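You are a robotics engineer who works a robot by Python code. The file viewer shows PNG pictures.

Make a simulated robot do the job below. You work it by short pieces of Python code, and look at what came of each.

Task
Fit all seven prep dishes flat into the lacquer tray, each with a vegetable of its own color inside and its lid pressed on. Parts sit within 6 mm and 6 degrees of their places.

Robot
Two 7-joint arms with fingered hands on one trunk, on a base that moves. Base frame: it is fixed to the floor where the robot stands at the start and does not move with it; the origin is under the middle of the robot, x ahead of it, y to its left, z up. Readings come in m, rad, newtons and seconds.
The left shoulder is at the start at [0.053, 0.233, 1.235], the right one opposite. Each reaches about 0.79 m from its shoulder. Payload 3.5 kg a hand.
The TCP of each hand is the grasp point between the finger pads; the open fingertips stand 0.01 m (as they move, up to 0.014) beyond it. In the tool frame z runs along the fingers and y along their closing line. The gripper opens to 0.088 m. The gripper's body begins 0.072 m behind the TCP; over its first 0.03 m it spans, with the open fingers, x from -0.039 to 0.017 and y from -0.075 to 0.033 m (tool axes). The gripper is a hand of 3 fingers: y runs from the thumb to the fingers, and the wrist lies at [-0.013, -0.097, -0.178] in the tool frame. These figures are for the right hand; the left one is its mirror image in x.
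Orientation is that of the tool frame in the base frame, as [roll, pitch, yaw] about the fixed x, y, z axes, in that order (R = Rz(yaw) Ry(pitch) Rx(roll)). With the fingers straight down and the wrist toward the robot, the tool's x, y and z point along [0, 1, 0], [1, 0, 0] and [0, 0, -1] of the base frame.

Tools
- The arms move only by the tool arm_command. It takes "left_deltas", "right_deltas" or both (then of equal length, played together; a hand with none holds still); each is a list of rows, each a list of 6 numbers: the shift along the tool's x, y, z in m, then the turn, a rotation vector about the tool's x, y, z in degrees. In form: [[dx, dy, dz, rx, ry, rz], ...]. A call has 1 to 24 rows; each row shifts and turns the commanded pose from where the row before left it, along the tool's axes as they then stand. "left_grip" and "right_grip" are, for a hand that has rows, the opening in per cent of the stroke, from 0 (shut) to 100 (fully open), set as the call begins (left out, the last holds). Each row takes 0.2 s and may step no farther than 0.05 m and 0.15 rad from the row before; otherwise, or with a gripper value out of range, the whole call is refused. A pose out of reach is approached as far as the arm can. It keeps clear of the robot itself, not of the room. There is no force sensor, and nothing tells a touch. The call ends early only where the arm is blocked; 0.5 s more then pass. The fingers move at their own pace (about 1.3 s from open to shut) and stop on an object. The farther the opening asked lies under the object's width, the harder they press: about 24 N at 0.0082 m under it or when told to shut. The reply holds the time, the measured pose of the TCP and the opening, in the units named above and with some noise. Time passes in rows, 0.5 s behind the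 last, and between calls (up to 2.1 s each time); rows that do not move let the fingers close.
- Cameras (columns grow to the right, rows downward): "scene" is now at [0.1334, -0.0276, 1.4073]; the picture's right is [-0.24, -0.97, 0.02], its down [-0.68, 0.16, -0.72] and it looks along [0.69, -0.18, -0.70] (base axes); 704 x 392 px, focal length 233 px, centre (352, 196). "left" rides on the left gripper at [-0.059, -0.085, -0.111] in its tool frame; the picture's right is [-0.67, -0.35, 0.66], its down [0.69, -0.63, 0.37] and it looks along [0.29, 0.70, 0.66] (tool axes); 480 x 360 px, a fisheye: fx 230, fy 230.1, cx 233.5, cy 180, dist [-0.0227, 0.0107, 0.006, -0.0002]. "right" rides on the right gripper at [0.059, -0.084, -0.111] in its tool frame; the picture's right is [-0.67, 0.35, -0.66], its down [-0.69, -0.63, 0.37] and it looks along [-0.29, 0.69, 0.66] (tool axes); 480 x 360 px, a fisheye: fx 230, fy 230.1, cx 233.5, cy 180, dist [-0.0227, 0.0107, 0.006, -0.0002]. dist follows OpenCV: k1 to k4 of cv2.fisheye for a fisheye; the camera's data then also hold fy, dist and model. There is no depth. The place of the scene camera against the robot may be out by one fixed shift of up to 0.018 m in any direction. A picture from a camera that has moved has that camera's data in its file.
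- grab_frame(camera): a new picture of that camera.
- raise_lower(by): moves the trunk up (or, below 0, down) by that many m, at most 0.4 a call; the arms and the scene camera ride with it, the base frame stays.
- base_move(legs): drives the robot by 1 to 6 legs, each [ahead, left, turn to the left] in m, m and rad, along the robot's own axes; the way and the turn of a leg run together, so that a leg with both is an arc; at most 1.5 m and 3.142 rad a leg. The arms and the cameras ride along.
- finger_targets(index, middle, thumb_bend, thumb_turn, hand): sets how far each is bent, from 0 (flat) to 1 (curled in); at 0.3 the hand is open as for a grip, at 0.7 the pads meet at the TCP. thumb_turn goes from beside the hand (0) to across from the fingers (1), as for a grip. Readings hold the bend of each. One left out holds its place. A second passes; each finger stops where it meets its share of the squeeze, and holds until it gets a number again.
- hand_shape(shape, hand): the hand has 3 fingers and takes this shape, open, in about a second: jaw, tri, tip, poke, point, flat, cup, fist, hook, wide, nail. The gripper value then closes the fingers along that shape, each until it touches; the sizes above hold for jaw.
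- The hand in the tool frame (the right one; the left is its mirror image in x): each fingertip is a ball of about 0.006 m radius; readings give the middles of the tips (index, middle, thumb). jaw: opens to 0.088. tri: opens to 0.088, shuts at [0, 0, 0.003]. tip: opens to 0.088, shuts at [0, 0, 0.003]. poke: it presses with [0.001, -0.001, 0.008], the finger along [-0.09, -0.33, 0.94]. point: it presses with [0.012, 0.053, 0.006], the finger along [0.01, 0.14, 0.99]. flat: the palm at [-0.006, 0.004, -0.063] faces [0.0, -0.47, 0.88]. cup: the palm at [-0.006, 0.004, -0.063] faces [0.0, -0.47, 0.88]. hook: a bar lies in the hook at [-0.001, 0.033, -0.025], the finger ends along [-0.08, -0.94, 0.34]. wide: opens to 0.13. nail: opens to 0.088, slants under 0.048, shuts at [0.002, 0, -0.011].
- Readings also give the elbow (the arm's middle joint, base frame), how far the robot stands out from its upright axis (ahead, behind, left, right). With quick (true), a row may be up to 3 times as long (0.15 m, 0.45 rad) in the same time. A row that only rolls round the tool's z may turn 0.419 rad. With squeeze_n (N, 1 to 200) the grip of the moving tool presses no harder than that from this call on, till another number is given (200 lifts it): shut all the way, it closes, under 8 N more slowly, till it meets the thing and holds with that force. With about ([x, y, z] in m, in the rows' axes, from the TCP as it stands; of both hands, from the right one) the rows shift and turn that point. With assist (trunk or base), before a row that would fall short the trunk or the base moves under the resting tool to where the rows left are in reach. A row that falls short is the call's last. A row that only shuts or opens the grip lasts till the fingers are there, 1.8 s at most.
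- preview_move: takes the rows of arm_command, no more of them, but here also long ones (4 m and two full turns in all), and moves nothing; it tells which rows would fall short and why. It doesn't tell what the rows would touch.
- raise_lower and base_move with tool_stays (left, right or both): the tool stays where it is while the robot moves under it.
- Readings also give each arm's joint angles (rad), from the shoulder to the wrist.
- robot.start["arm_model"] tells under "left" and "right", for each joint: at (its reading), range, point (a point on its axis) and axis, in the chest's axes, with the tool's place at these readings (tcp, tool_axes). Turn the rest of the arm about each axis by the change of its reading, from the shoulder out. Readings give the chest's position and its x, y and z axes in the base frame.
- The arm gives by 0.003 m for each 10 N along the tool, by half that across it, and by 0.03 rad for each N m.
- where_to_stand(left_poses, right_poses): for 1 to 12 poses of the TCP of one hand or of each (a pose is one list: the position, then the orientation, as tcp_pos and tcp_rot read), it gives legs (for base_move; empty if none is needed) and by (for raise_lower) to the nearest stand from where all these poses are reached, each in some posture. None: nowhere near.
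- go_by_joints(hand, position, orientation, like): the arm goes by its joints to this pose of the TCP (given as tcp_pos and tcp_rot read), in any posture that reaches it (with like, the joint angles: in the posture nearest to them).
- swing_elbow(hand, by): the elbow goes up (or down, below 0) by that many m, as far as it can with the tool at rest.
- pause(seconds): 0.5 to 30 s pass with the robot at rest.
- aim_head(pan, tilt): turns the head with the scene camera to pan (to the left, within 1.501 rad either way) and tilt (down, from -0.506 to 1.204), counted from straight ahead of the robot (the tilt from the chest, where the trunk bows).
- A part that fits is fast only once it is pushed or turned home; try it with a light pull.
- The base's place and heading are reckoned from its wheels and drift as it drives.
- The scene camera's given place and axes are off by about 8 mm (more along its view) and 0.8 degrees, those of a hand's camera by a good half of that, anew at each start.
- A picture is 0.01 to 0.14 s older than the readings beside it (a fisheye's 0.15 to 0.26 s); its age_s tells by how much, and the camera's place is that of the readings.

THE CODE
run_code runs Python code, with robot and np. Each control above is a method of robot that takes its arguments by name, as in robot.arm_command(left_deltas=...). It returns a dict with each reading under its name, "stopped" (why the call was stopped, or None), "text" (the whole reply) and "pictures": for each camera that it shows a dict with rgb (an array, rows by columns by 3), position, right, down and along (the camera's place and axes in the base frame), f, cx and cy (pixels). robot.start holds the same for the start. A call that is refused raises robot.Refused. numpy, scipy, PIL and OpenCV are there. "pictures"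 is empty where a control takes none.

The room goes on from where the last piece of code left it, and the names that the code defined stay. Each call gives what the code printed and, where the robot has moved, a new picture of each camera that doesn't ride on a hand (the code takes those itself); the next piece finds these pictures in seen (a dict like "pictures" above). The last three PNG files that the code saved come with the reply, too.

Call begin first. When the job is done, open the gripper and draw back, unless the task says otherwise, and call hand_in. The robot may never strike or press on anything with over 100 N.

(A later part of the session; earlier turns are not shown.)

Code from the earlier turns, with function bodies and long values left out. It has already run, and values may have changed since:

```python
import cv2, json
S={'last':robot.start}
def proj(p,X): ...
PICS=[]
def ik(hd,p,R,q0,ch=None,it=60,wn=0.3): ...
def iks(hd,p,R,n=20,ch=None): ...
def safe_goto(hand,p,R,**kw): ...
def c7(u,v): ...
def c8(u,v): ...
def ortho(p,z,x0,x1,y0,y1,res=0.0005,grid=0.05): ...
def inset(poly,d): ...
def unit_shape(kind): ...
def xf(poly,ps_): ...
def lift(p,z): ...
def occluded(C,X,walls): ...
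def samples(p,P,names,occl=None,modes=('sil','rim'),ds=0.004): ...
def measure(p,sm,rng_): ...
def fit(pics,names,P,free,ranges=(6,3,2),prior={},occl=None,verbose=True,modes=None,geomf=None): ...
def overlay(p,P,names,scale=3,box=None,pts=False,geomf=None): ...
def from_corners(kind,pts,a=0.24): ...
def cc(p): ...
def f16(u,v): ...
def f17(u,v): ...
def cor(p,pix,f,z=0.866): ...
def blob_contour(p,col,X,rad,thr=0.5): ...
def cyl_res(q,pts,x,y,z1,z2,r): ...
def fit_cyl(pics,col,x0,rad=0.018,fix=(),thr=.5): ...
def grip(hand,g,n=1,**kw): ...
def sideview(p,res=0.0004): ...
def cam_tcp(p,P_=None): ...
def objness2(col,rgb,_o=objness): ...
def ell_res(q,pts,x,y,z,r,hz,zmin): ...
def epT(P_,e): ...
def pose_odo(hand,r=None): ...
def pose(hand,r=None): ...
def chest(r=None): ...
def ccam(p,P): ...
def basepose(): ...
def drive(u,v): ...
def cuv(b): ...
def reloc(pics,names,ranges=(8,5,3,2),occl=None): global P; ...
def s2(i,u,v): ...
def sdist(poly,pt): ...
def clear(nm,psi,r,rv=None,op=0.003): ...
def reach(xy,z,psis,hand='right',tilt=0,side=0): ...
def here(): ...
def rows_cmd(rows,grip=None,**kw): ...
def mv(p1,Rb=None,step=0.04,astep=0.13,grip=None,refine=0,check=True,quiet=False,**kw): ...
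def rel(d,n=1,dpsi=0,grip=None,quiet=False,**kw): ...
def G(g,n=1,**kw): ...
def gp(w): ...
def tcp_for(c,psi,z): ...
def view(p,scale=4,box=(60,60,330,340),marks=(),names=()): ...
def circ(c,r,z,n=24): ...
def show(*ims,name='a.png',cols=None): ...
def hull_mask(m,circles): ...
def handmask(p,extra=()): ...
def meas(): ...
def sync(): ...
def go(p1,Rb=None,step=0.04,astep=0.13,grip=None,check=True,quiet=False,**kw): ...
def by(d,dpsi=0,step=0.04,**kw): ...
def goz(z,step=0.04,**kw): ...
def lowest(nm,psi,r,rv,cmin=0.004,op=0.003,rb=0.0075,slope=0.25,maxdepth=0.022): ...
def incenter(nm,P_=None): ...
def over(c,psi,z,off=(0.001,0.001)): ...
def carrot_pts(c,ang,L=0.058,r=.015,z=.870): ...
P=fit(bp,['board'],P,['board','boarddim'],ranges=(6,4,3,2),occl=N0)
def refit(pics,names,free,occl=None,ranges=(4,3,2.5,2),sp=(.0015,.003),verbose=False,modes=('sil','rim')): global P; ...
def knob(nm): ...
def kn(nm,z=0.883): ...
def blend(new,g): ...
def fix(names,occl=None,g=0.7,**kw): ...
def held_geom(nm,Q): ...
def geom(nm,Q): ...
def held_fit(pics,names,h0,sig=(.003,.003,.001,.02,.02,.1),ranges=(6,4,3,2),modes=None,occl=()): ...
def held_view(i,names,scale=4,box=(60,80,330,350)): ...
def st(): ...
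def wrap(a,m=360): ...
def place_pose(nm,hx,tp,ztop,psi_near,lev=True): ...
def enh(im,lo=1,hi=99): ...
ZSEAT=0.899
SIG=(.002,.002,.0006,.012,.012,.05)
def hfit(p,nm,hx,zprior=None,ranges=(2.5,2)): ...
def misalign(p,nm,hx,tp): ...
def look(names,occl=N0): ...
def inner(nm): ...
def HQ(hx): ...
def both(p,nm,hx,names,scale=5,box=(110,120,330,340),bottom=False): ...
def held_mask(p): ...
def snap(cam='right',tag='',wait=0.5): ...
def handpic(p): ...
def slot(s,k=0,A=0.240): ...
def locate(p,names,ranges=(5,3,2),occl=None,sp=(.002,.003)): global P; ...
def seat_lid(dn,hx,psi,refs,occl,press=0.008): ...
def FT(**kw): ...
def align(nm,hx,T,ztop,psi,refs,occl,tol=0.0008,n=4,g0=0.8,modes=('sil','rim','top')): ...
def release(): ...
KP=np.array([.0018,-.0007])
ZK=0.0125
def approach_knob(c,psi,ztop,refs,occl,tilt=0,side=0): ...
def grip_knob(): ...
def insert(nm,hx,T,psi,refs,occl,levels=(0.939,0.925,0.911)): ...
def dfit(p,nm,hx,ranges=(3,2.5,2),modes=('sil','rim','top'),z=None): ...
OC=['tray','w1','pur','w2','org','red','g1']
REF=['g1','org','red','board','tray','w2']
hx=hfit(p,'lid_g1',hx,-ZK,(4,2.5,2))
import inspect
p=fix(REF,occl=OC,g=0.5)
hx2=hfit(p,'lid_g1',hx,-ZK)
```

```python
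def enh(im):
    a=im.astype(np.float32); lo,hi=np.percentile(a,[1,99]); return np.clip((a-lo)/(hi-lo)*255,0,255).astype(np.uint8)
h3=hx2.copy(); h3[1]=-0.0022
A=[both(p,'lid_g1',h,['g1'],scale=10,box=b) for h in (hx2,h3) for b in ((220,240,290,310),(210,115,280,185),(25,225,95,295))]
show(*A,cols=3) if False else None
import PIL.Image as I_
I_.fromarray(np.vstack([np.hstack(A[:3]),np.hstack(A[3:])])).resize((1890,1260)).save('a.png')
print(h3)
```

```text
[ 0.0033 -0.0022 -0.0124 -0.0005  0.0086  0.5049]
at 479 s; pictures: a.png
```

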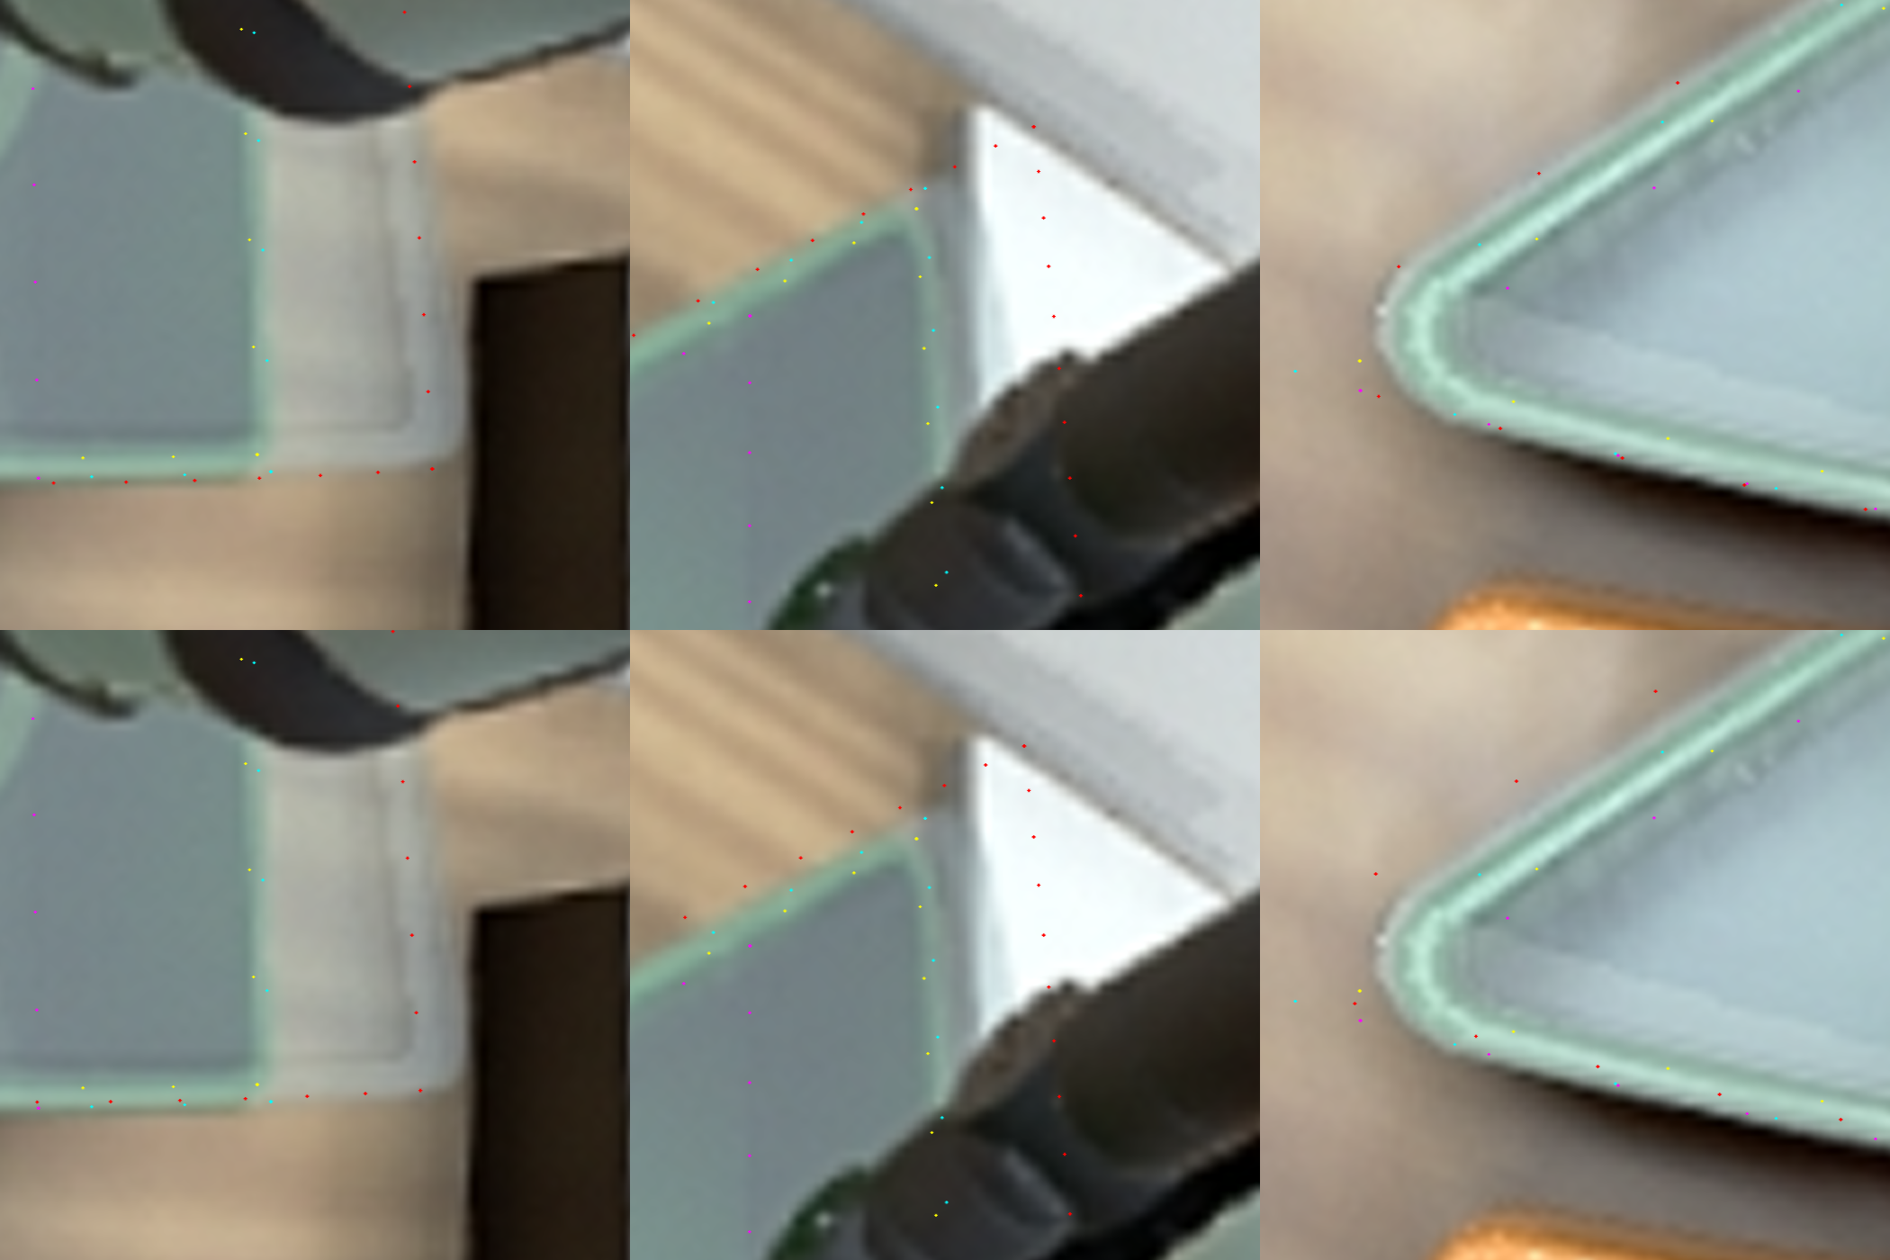

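```python
print(SIG)
res=[]
for dz,ry,rx in [(0.003,0,0),(0,0.02,0),(0,-0.02,0),(0,0,0.02),(0,0,-0.02)]:
    h=hx2.copy(); h[2]+=dz; h[3]+=rx; h[4]+=ry
    Q=HQ(h); V=geom('lid_g1',Q); c=ccam(handpic(p),Q); print(dz,rx,ry,np.round(proj(c,V[:3]),1).tolist())
print([ (q['id'],np.round(q['tcp'][0],3).tolist()) if 'tcp' in q else q['id'] for q in PICS[-10:]], PICS[-1].keys())
```

```text
(0.002, 0.002, 0.0006, 0.012, 0.012, 0.05)
0.003 0 0 [[270.4, 291.4], [256.3, 127.2], [23.3, 264.4]]
0 0 0.02 [[267.9, 291.6], [252.7, 129.7], [23.7, 264.5]]
0 0 -0.02 [[267.2, 291.6], [256.0, 127.4], [24.9, 264.9]]
0 0.02 0 [[266.3, 291.7], [254.5, 128.4], [23.8, 264.6]]
0 -0.02 0 [[268.8, 291.5], [254.2, 128.7], [24.8, 264.9]]
[(170, [0.73, -0.535, 0.897]), (171, [0.729, -0.535, 0.882]), (172, [0.729, -0.534, 0.883]), (173, [0.729, -0.535, 0.885]), (174, [0.729, -0.535, 0.885]), (175, [0.729, -0.535, 0.885]), (176, [0.729, -0.535, 0.885]), (177, [0.804, 0.003, 0.953]), (178, [0.804, 0.002, 0.931]), (179, [0.804, 0.002, 0.931])] dict_keys(['position', 'right', 'down', 'along', 'f', 'cx', 'cy', 'fy', 'dist', 'model', 'age_s', 'rgb', 'r', 'cam', 'tag', 'state', 'id', 'epoch', 'tcp', 'mask', 'hmask', 'vis'])
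at 479 s; pictures: none, as the robot has not moved
```

```python
SL=(0.003,0.003,0.003,0.02,0.02,0.05)
for ids in ([179],[178],[177],[176],[175]):
    q=[PICS[i] for i in ids]
    h=np.array([0.0033,-0.003,-0.0095,0,0,0.505])
    print(ids,end=' '); h_=held_fit(q,['lid_g1'],h,SL,ranges=(2.5,2,1.5),modes=('grad',))
    if ids==[179]: hA=h_
    if ids==[177]: hB=h_
show(both(PICS[179],'lid_g1',hA,['g1'],scale=3,box=(0,90,320,320)),both(PICS[177],'lid_g1',hB,['g1'],scale=3,box=(0,90,320,320)))
```

```text
[179] held xyz [ 3.7 -4.4 -9.8] tilt [0.17 1.21] theta 29.01 sd [0.24 0.3  1.02] [1.1  0.96 0.13] n [147] med [0.14]
[178] held xyz [ 3.7 -4.4 -9.7] tilt [0.15 1.18] theta 29.03 sd [0.24 0.3  1.03] [1.1  0.95 0.12] n [147] med [0.14]
[177] held xyz [ 3.7 -4.3 -9.5] tilt [0.18 1.2 ] theta 29.05 sd [0.23 0.26 0.81] [0.98 0.61 0.11] n [147] med [0.17]
[176] held xyz [ 3.4 -2.8 -9.5] tilt [0.05 0.21] theta 28.66 sd [0.24 0.3  1.53] [1.13 0.77 0.11] n [149] med [0.08]
[175] held xyz [ 3.4 -2.7 -9.6] tilt [0.04 0.18] theta 28.65 sd [0.24 0.29 1.48] [1.12 0.75 0.1 ] n [149] med [0.07]
at 479 s; pictures: a.png
```

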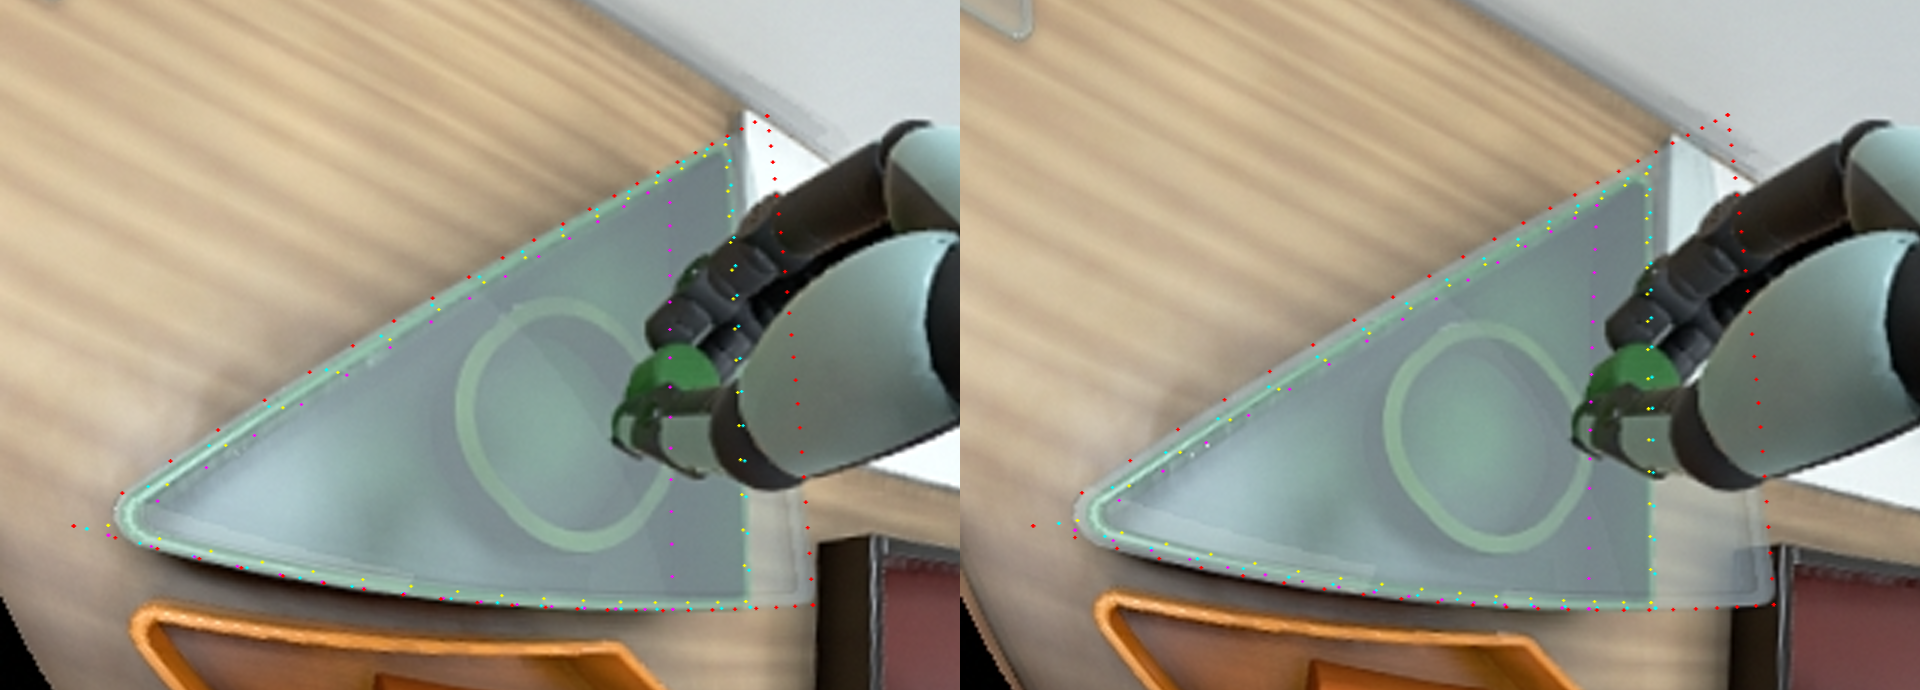

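```python
hx=hA.copy(); print(KP)
for i in range(2):
    go(*place_pose('lid_g1',hx,P['g1'],ZSEAT+0.008,-33,True),step=0.004,quiet=True)
    p=fix(['g1'],occl=OC,g=0.6); h_=held_fit([p],['lid_g1'],hx,SL,ranges=(2,1.5),modes=('grad',)); misalign(p,'lid_g1',hx,P['g1'])
A=[both(p,'lid_g1',hx,['g1'],scale=9,box=b) for b in ((220,240,290,310),(210,115,280,185),(25,225,95,295))]
B=[cv2.resize(p['rgb'][b[1]:b[3],b[0]:b[2]],None,fx=9,fy=9,interpolation=cv2.INTER_CUBIC) for b in ((220,240,290,310),(210,115,280,185),(25,225,95,295))]
I_.fromarray(np.vstack([np.hstack(A),np.hstack(B)])).save('a.png')
```

```text
[ 0.0018 -0.0007]
vis [0.803  0.0028 0.9193] psi -33.45 corr [-1.4 -0.  -0.4] [ 0.01  0.05 -0.05] vs est [-0.1 -1.   2.5] n 143 med 0.45
held xyz [  2.8  -3.7 -10.1] tilt [0.02 0.43] theta 28.79 sd [0.36 0.31 0.98] [1.09 1.02 0.15] n [144] med [0.14]
  part vs target: dxy mm [-0.1 -1. ] top z 0.9096 dth -0.17 tilt [0.2 0.2]
vis [0.8025 0.0026 0.9165] psi -33.50 corr [-1.3 -2.4 -1.6] [-0.01  0.04 -0.03] vs est [-0.6 -1.2 -0.3] n 140 med 0.49
held xyz [ 2.7 -3.  -9.5] tilt [0.16 0.97] theta 28.86 sd [0.34 0.52 2.95] [1.14 0.98 0.14] n [145] med [0.09]
  part vs target: dxy mm [-0.6 -1.2] top z 0.9068 dth -0.23 tilt [0.1 0.3]
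at 481 s; pictures: scene, a.png
```

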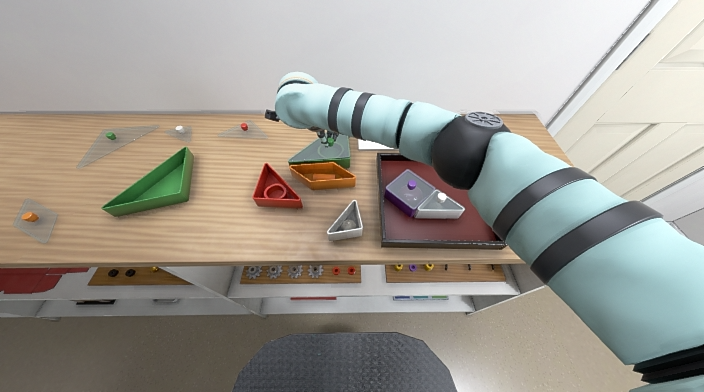

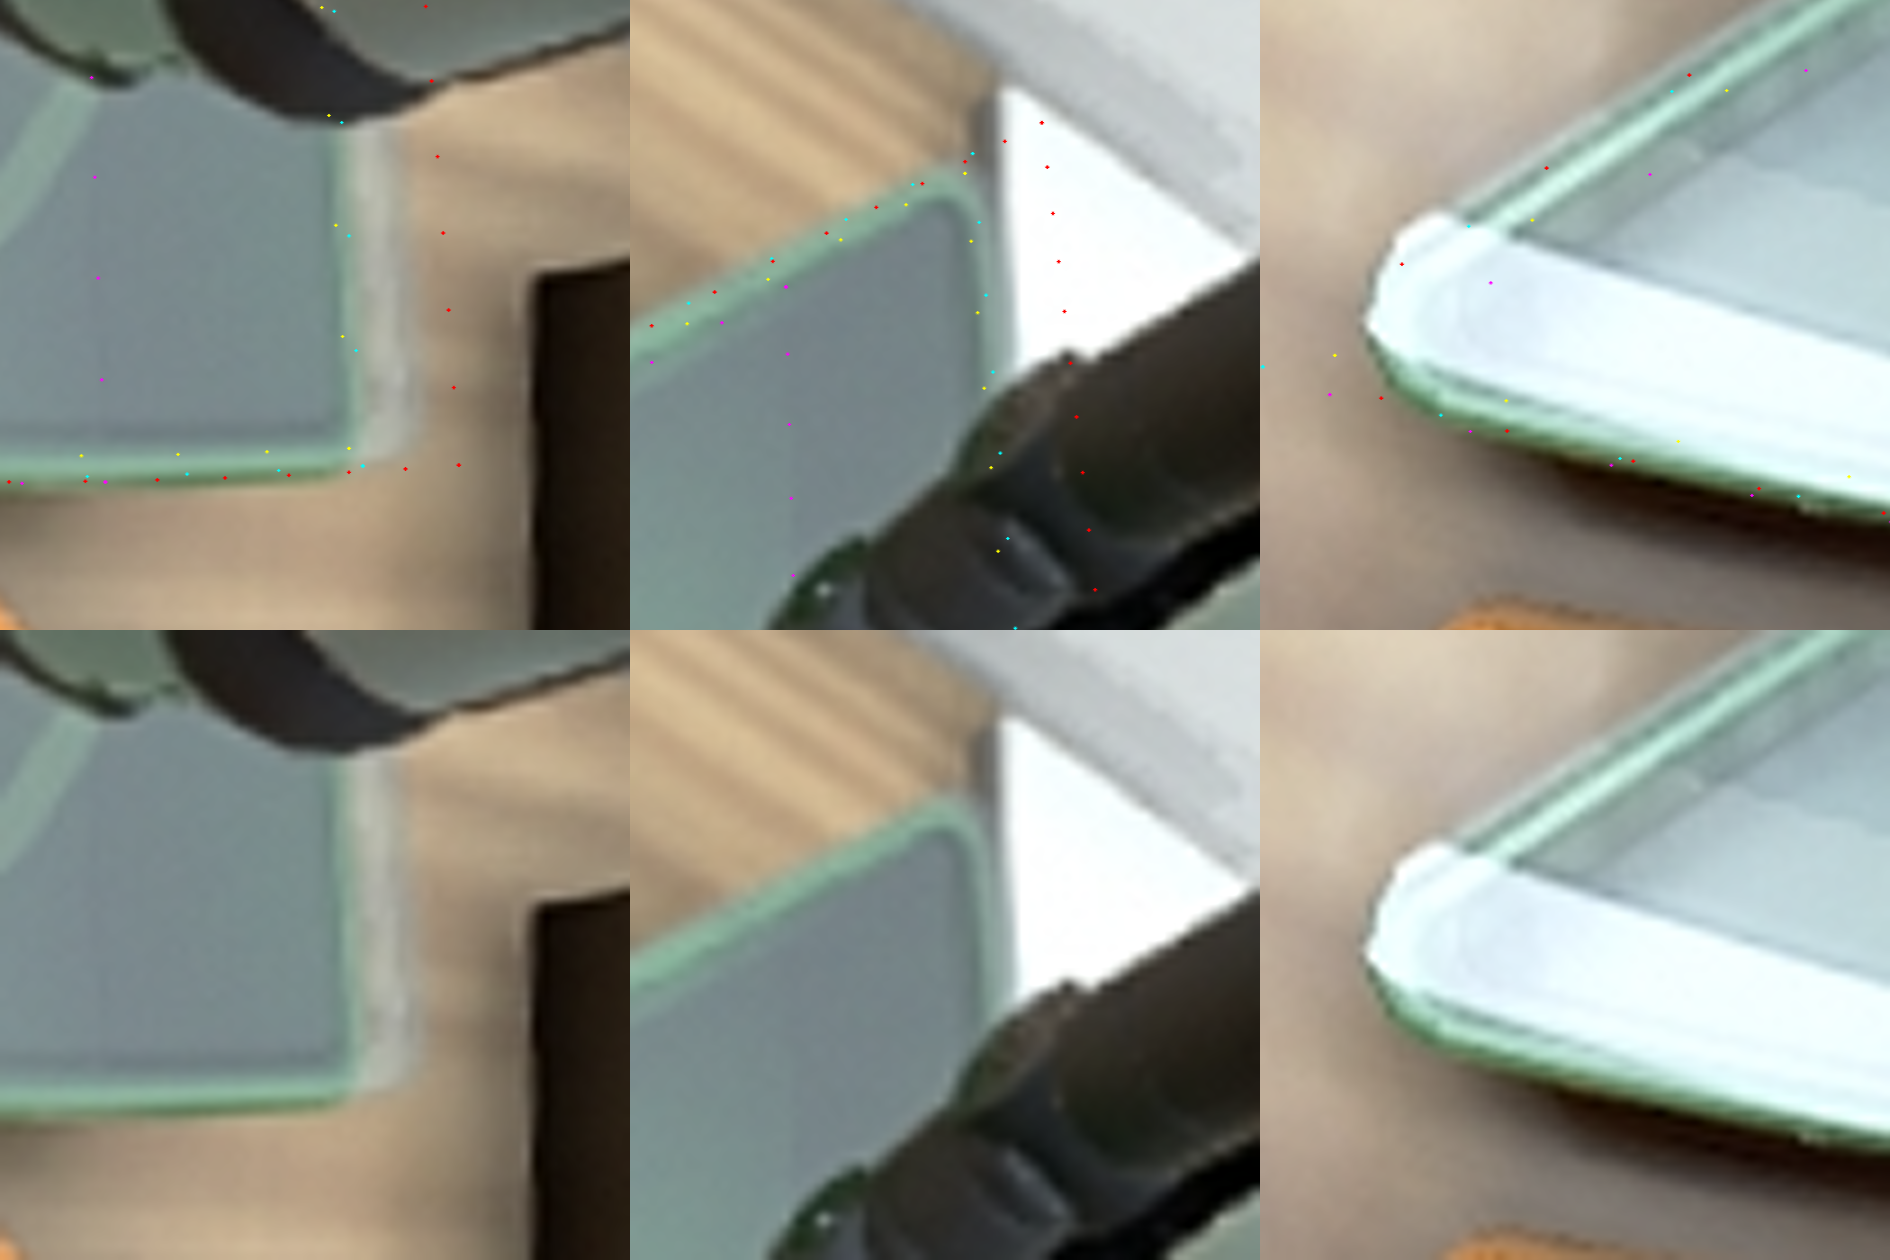

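```python
ims=[]
for i in (176,179,180,181):
    q=PICS[i]
    ims.append(np.vstack([cv2.resize(q['rgb'][b[1]:b[3],b[0]:b[2]],None,fx=6,fy=6,interpolation=cv2.INTER_CUBIC) for b in ((195,165,275,300),(20,235,100,295))]))
    print(i,q['tcp'][0],q['state'].get('right_bend') if isinstance(q['state'],dict) else '')
I_.fromarray(np.hstack(ims)).save('a.png')
for i in (180,181):
    h=np.array([0.003,-0.003,-0.0125,0,0,0.505]); h_=held_fit([PICS[i]],['lid_g1'],h,SL,ranges=(2.5,2,1.5),modes=('grad',))
```

```text
176 [ 0.7292 -0.5348  0.8848] [0.61, 0.6, 0.69, 1.0]
179 [0.8043 0.0019 0.9309] [0.61, 0.59, 0.69, 1.0]
180 [0.8056 0.0028 0.9197] [0.61, 0.59, 0.69, 1.0]
181 [0.8057 0.0028 0.918 ] [0.61, 0.59, 0.69, 1.0]
held xyz [  1.7  -3.1 -11.7] tilt [-0.15 -0.28] theta 28.72 sd [0.25 0.32 1.07] [1.09 1.01 0.14] n [144] med [0.11]
held xyz [  2.3  -2.6 -11.7] tilt [-0.21 -0.37] theta 28.67 sd [0.25 0.31 0.95] [1.08 0.93 0.13] n [150] med [0.1]
at 481 s; pictures: a.png
```

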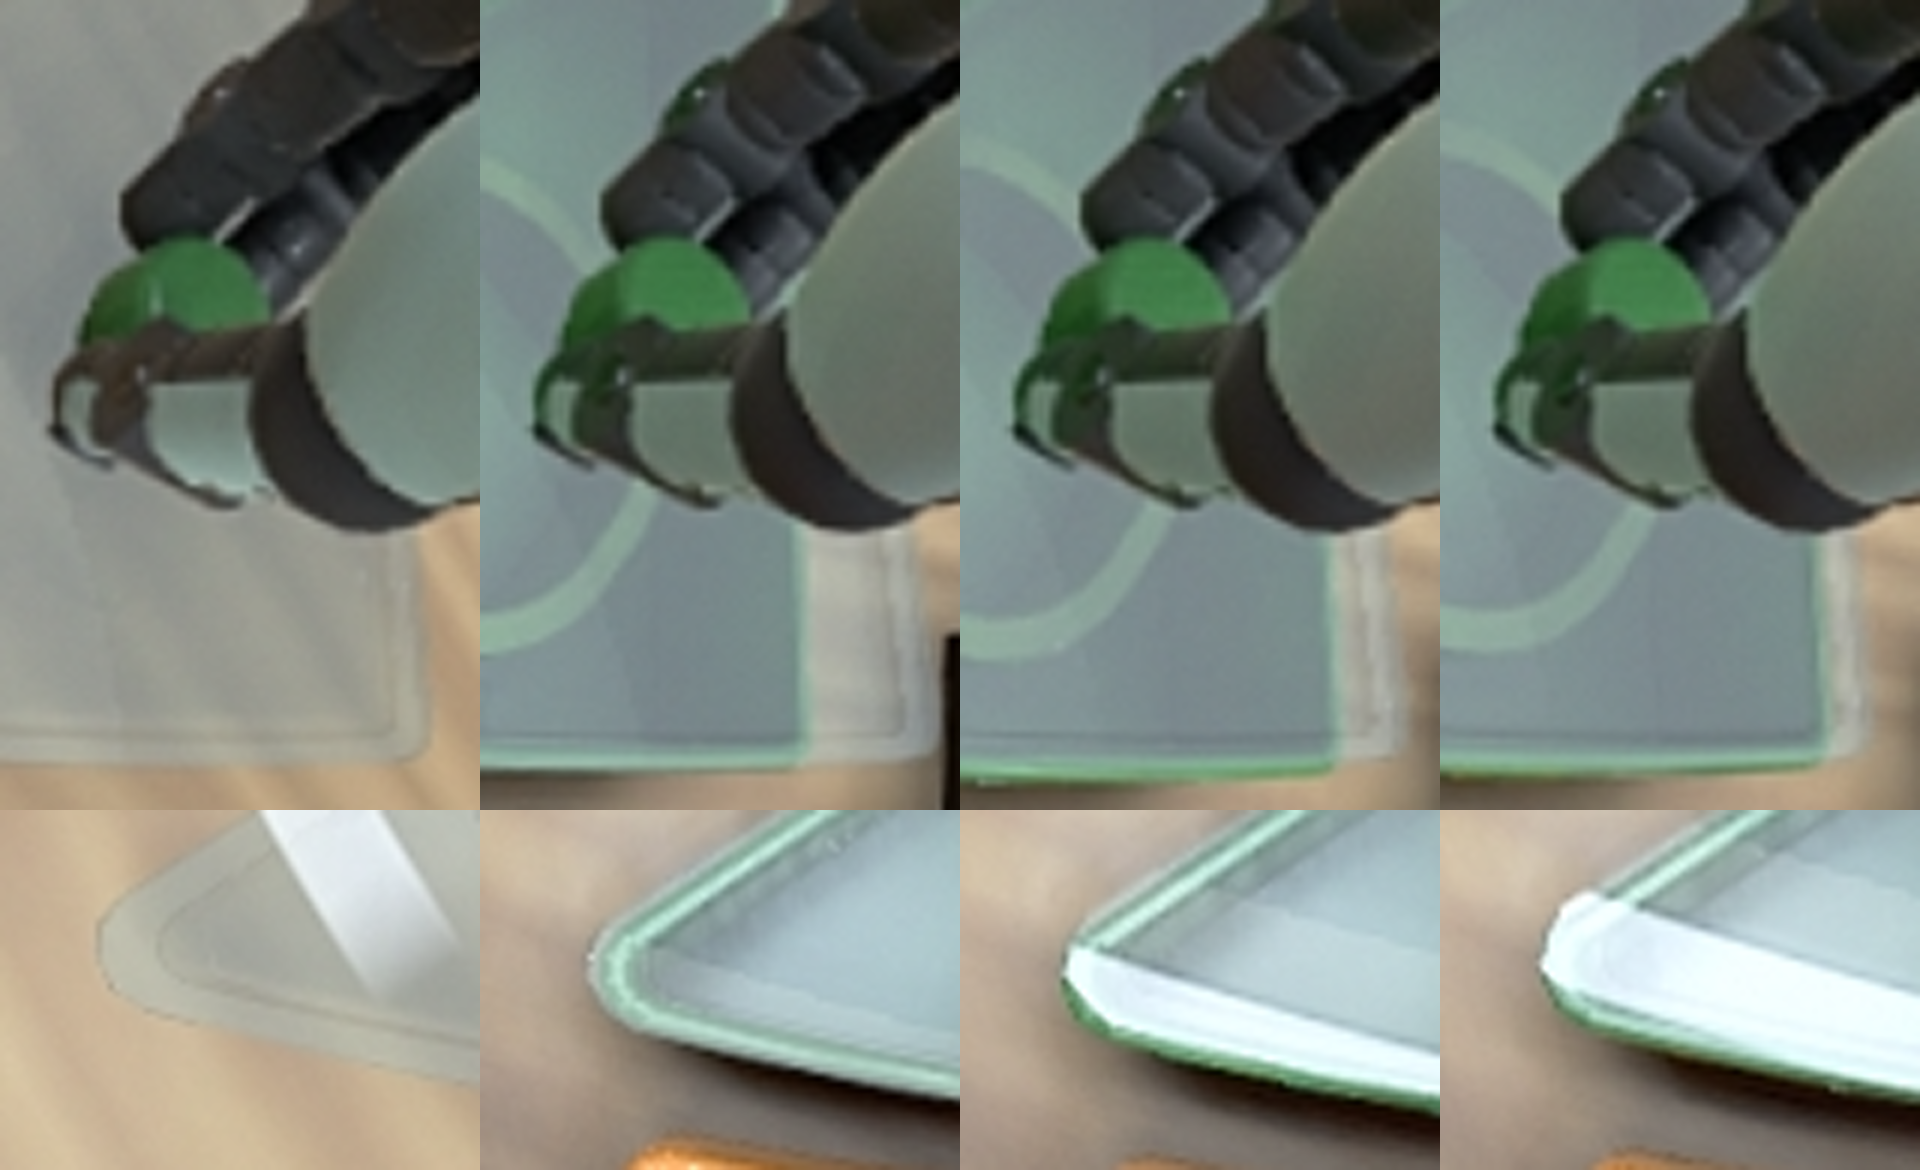

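```python
hx=np.array([0.0025,-0.0025,-0.0122,0,0,np.radians(28.67)])
p=PICS[181]; misalign(p,'lid_g1',hx,P['g1'])
def relign(dn,hx,psi,zt,refs,occl,g=0.6,lift=0.005):
    ln='lid_'+dn
    by([0,0,lift],step=0.003,quiet=True)
    t,R=place_pose(ln,hx,P[dn],zt+lift,psi,False); go(t,R,step=0.003,quiet=True)
    t,R=place_pose(ln,hx,P[dn],zt,psi,False); go(t,R,step=0.002,quiet=True)
    p=fix(refs,occl=occl,g=g); h=held_fit([p],[ln],hx,SIG,ranges=(2,1.5),modes=('grad',)); misalign(p,ln,h,P[dn]); return p,h
p,h_=relign('g1',hx,-33,0.9035,['g1'],OC)
def corners3(p,nm,hx,names,r=32,scale=9):
    Q=HQ(hx); V=geom(nm,Q); n=len(V)//6; c=ccam(handpic(p),Q); U=proj(c,V[:n]); m=U.mean(0); A=[];B=[]
    for u in U:
        d=(m-u)/np.linalg.norm(m-u); u=u+d*14; x=int(np.clip(u[0]-r,0,480-2*r)); y=int(np.clip(u[1]-r,0,360-2*r)); b=(x,y,x+2*r,y+2*r)
        sc=min(scale,1900//(n*2*r))
        A.append(both(p,nm,hx,names,scale=sc,box=b)); B.append(cv2.resize(p['rgb'][b[1]:b[3],b[0]:b[2]],None,fx=sc,fy=sc,interpolation=cv2.INTER_CUBIC))
    return np.vstack([np.hstack(A),np.hstack(B)])
I_.fromarray(corners3(p,'lid_g1',h_,['g1'])).save('a.png')
```

```text
part vs target: dxy mm [-0.5  0.9] top z 0.9044 dth -0.56 tilt [-0.8  1.1]
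vis [0.8029 0.0002 0.914 ] psi -32.77 corr [-2.6 -2.7 -2.4] [-0.02  0.07  0.01] vs est [-0.3 -1.3 -1.7] n 123 med 0.36
held xyz [  1.6  -2.1 -12. ] tilt [-0.36  0.5 ] theta 28.49 sd [0.18 0.17 0.43] [0.58 0.36 0.09] n [159] med [0.08]
  part vs target: dxy mm [-0.7 -0.4] top z 0.9019 dth -0.01 tilt [ 0.2 -0.1]
at 484 s; pictures: scene, a.png
```

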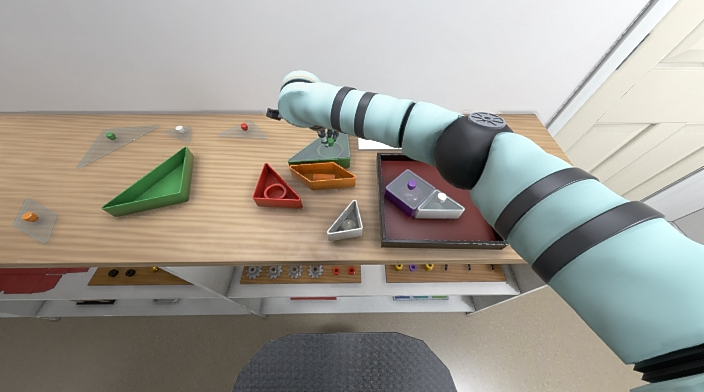

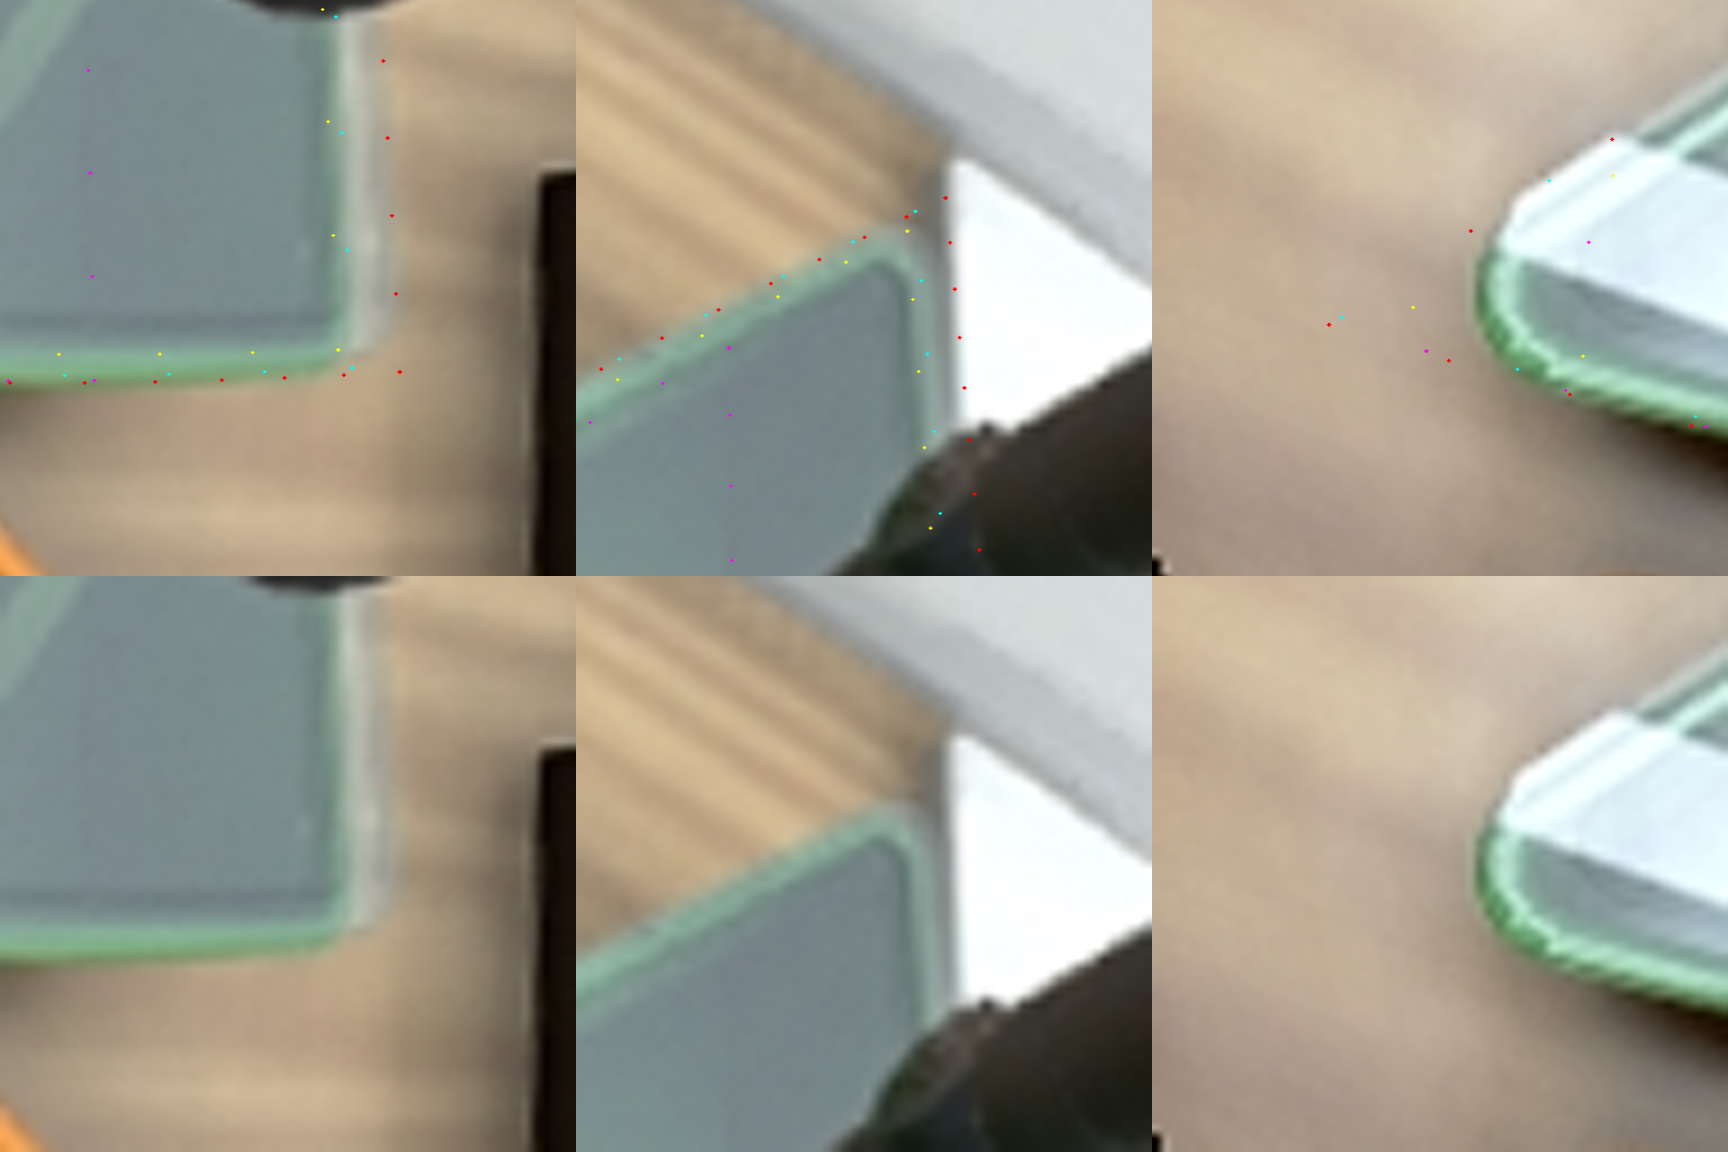

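```python
by([0,0,0.004],step=0.003,quiet=True); by([-0.0013,0.0003,0],quiet=True); by([0,0,-0.004],step=0.002,quiet=True)
p=look(['g1'],OC); print(S['est'][0])
I_.fromarray(corners3(p,'lid_g1',hx,['g1'])).save('a.png')
```

```text
vis [0.8018 0.0016 0.9155] psi -32.90 corr [-2.1 -1.8 -2.7] [ 0.02  0.07 -0.08] vs est [0.1 0.6 0.8] n 134 med 0.21
   cmd z 0.9147  give 0.8 mm
[0.8017 0.001  0.9147]
at 486 s; pictures: scene, a.png
```

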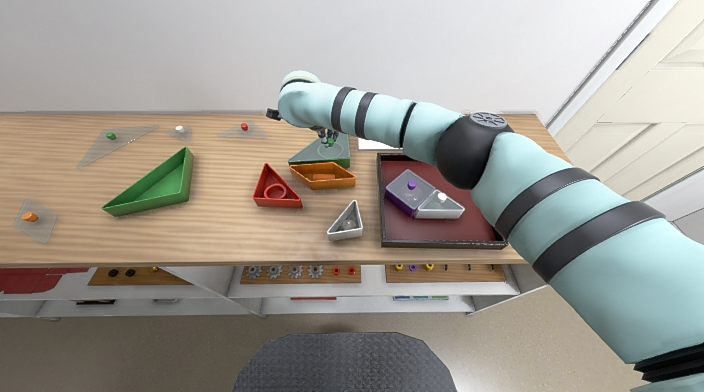

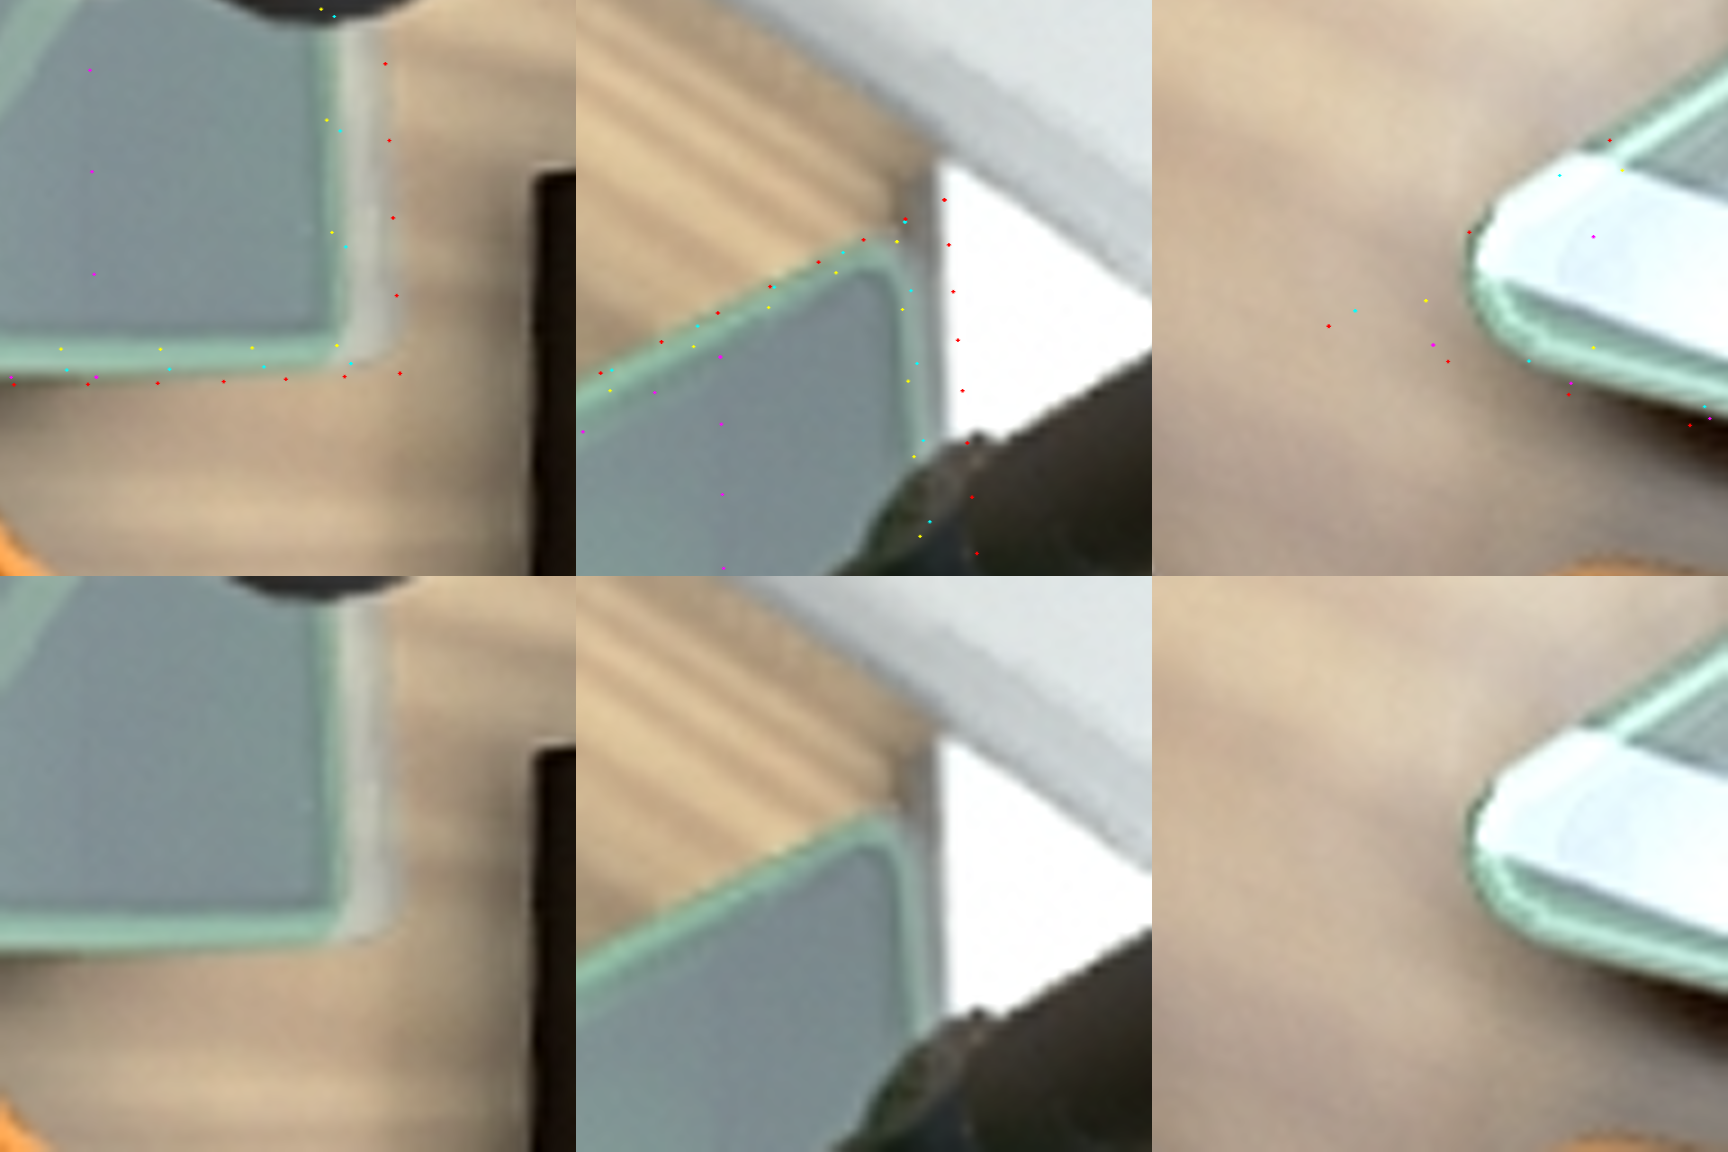

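```python
by([0,0,-0.004],step=0.002,quiet=True); q1=look(['g1'],OC)
by([0,0,-0.004],step=0.002,quiet=True); q2=look(['g1'],OC)
by([0,0,-0.004],step=0.002,quiet=True); q3=look(['g1'],OC); st()
a=[corners3(q,'lid_g1',hx,['g1'],scale=7) for q in (q1,q2,q3)]
I_.fromarray(np.vstack([x[x.shape[0]//2:] for x in a])).save('a.png')
```

```text
vis [0.8018 0.0013 0.9128] psi -32.84 corr [-1.9 -2.  -2.4] [ 0.    0.05 -0.01] vs est [0.1 0.3 2.1] n 152 med 0.32
   cmd z 0.9107  give 2.1 mm
vis [0.8016 0.0015 0.9114] psi -32.94 corr [-2.  -2.7 -1.3] [-0.02  0.05 -0.1 ] vs est [-0.1  0.6  4.7] n 149 med 0.35
   cmd z 0.9067  give 4.7 mm
vis [0.8022 0.0016 0.9094] psi -32.93 corr [-1.4 -1.9 -2. ] [-0.    0.04  0.02] vs est [0.5 0.6 6.7] n 143 med 0.45
   cmd z 0.9027  give 6.7 mm
t 490.1 w 0.0085 [0.63, 0.6, 0.68, 1.0] [[5.2, 13.1, 4.0], [-8.5, 15.3, 4.2], [0.0, -8.4, 2.6]]
at 490 s; pictures: scene, a.png
```

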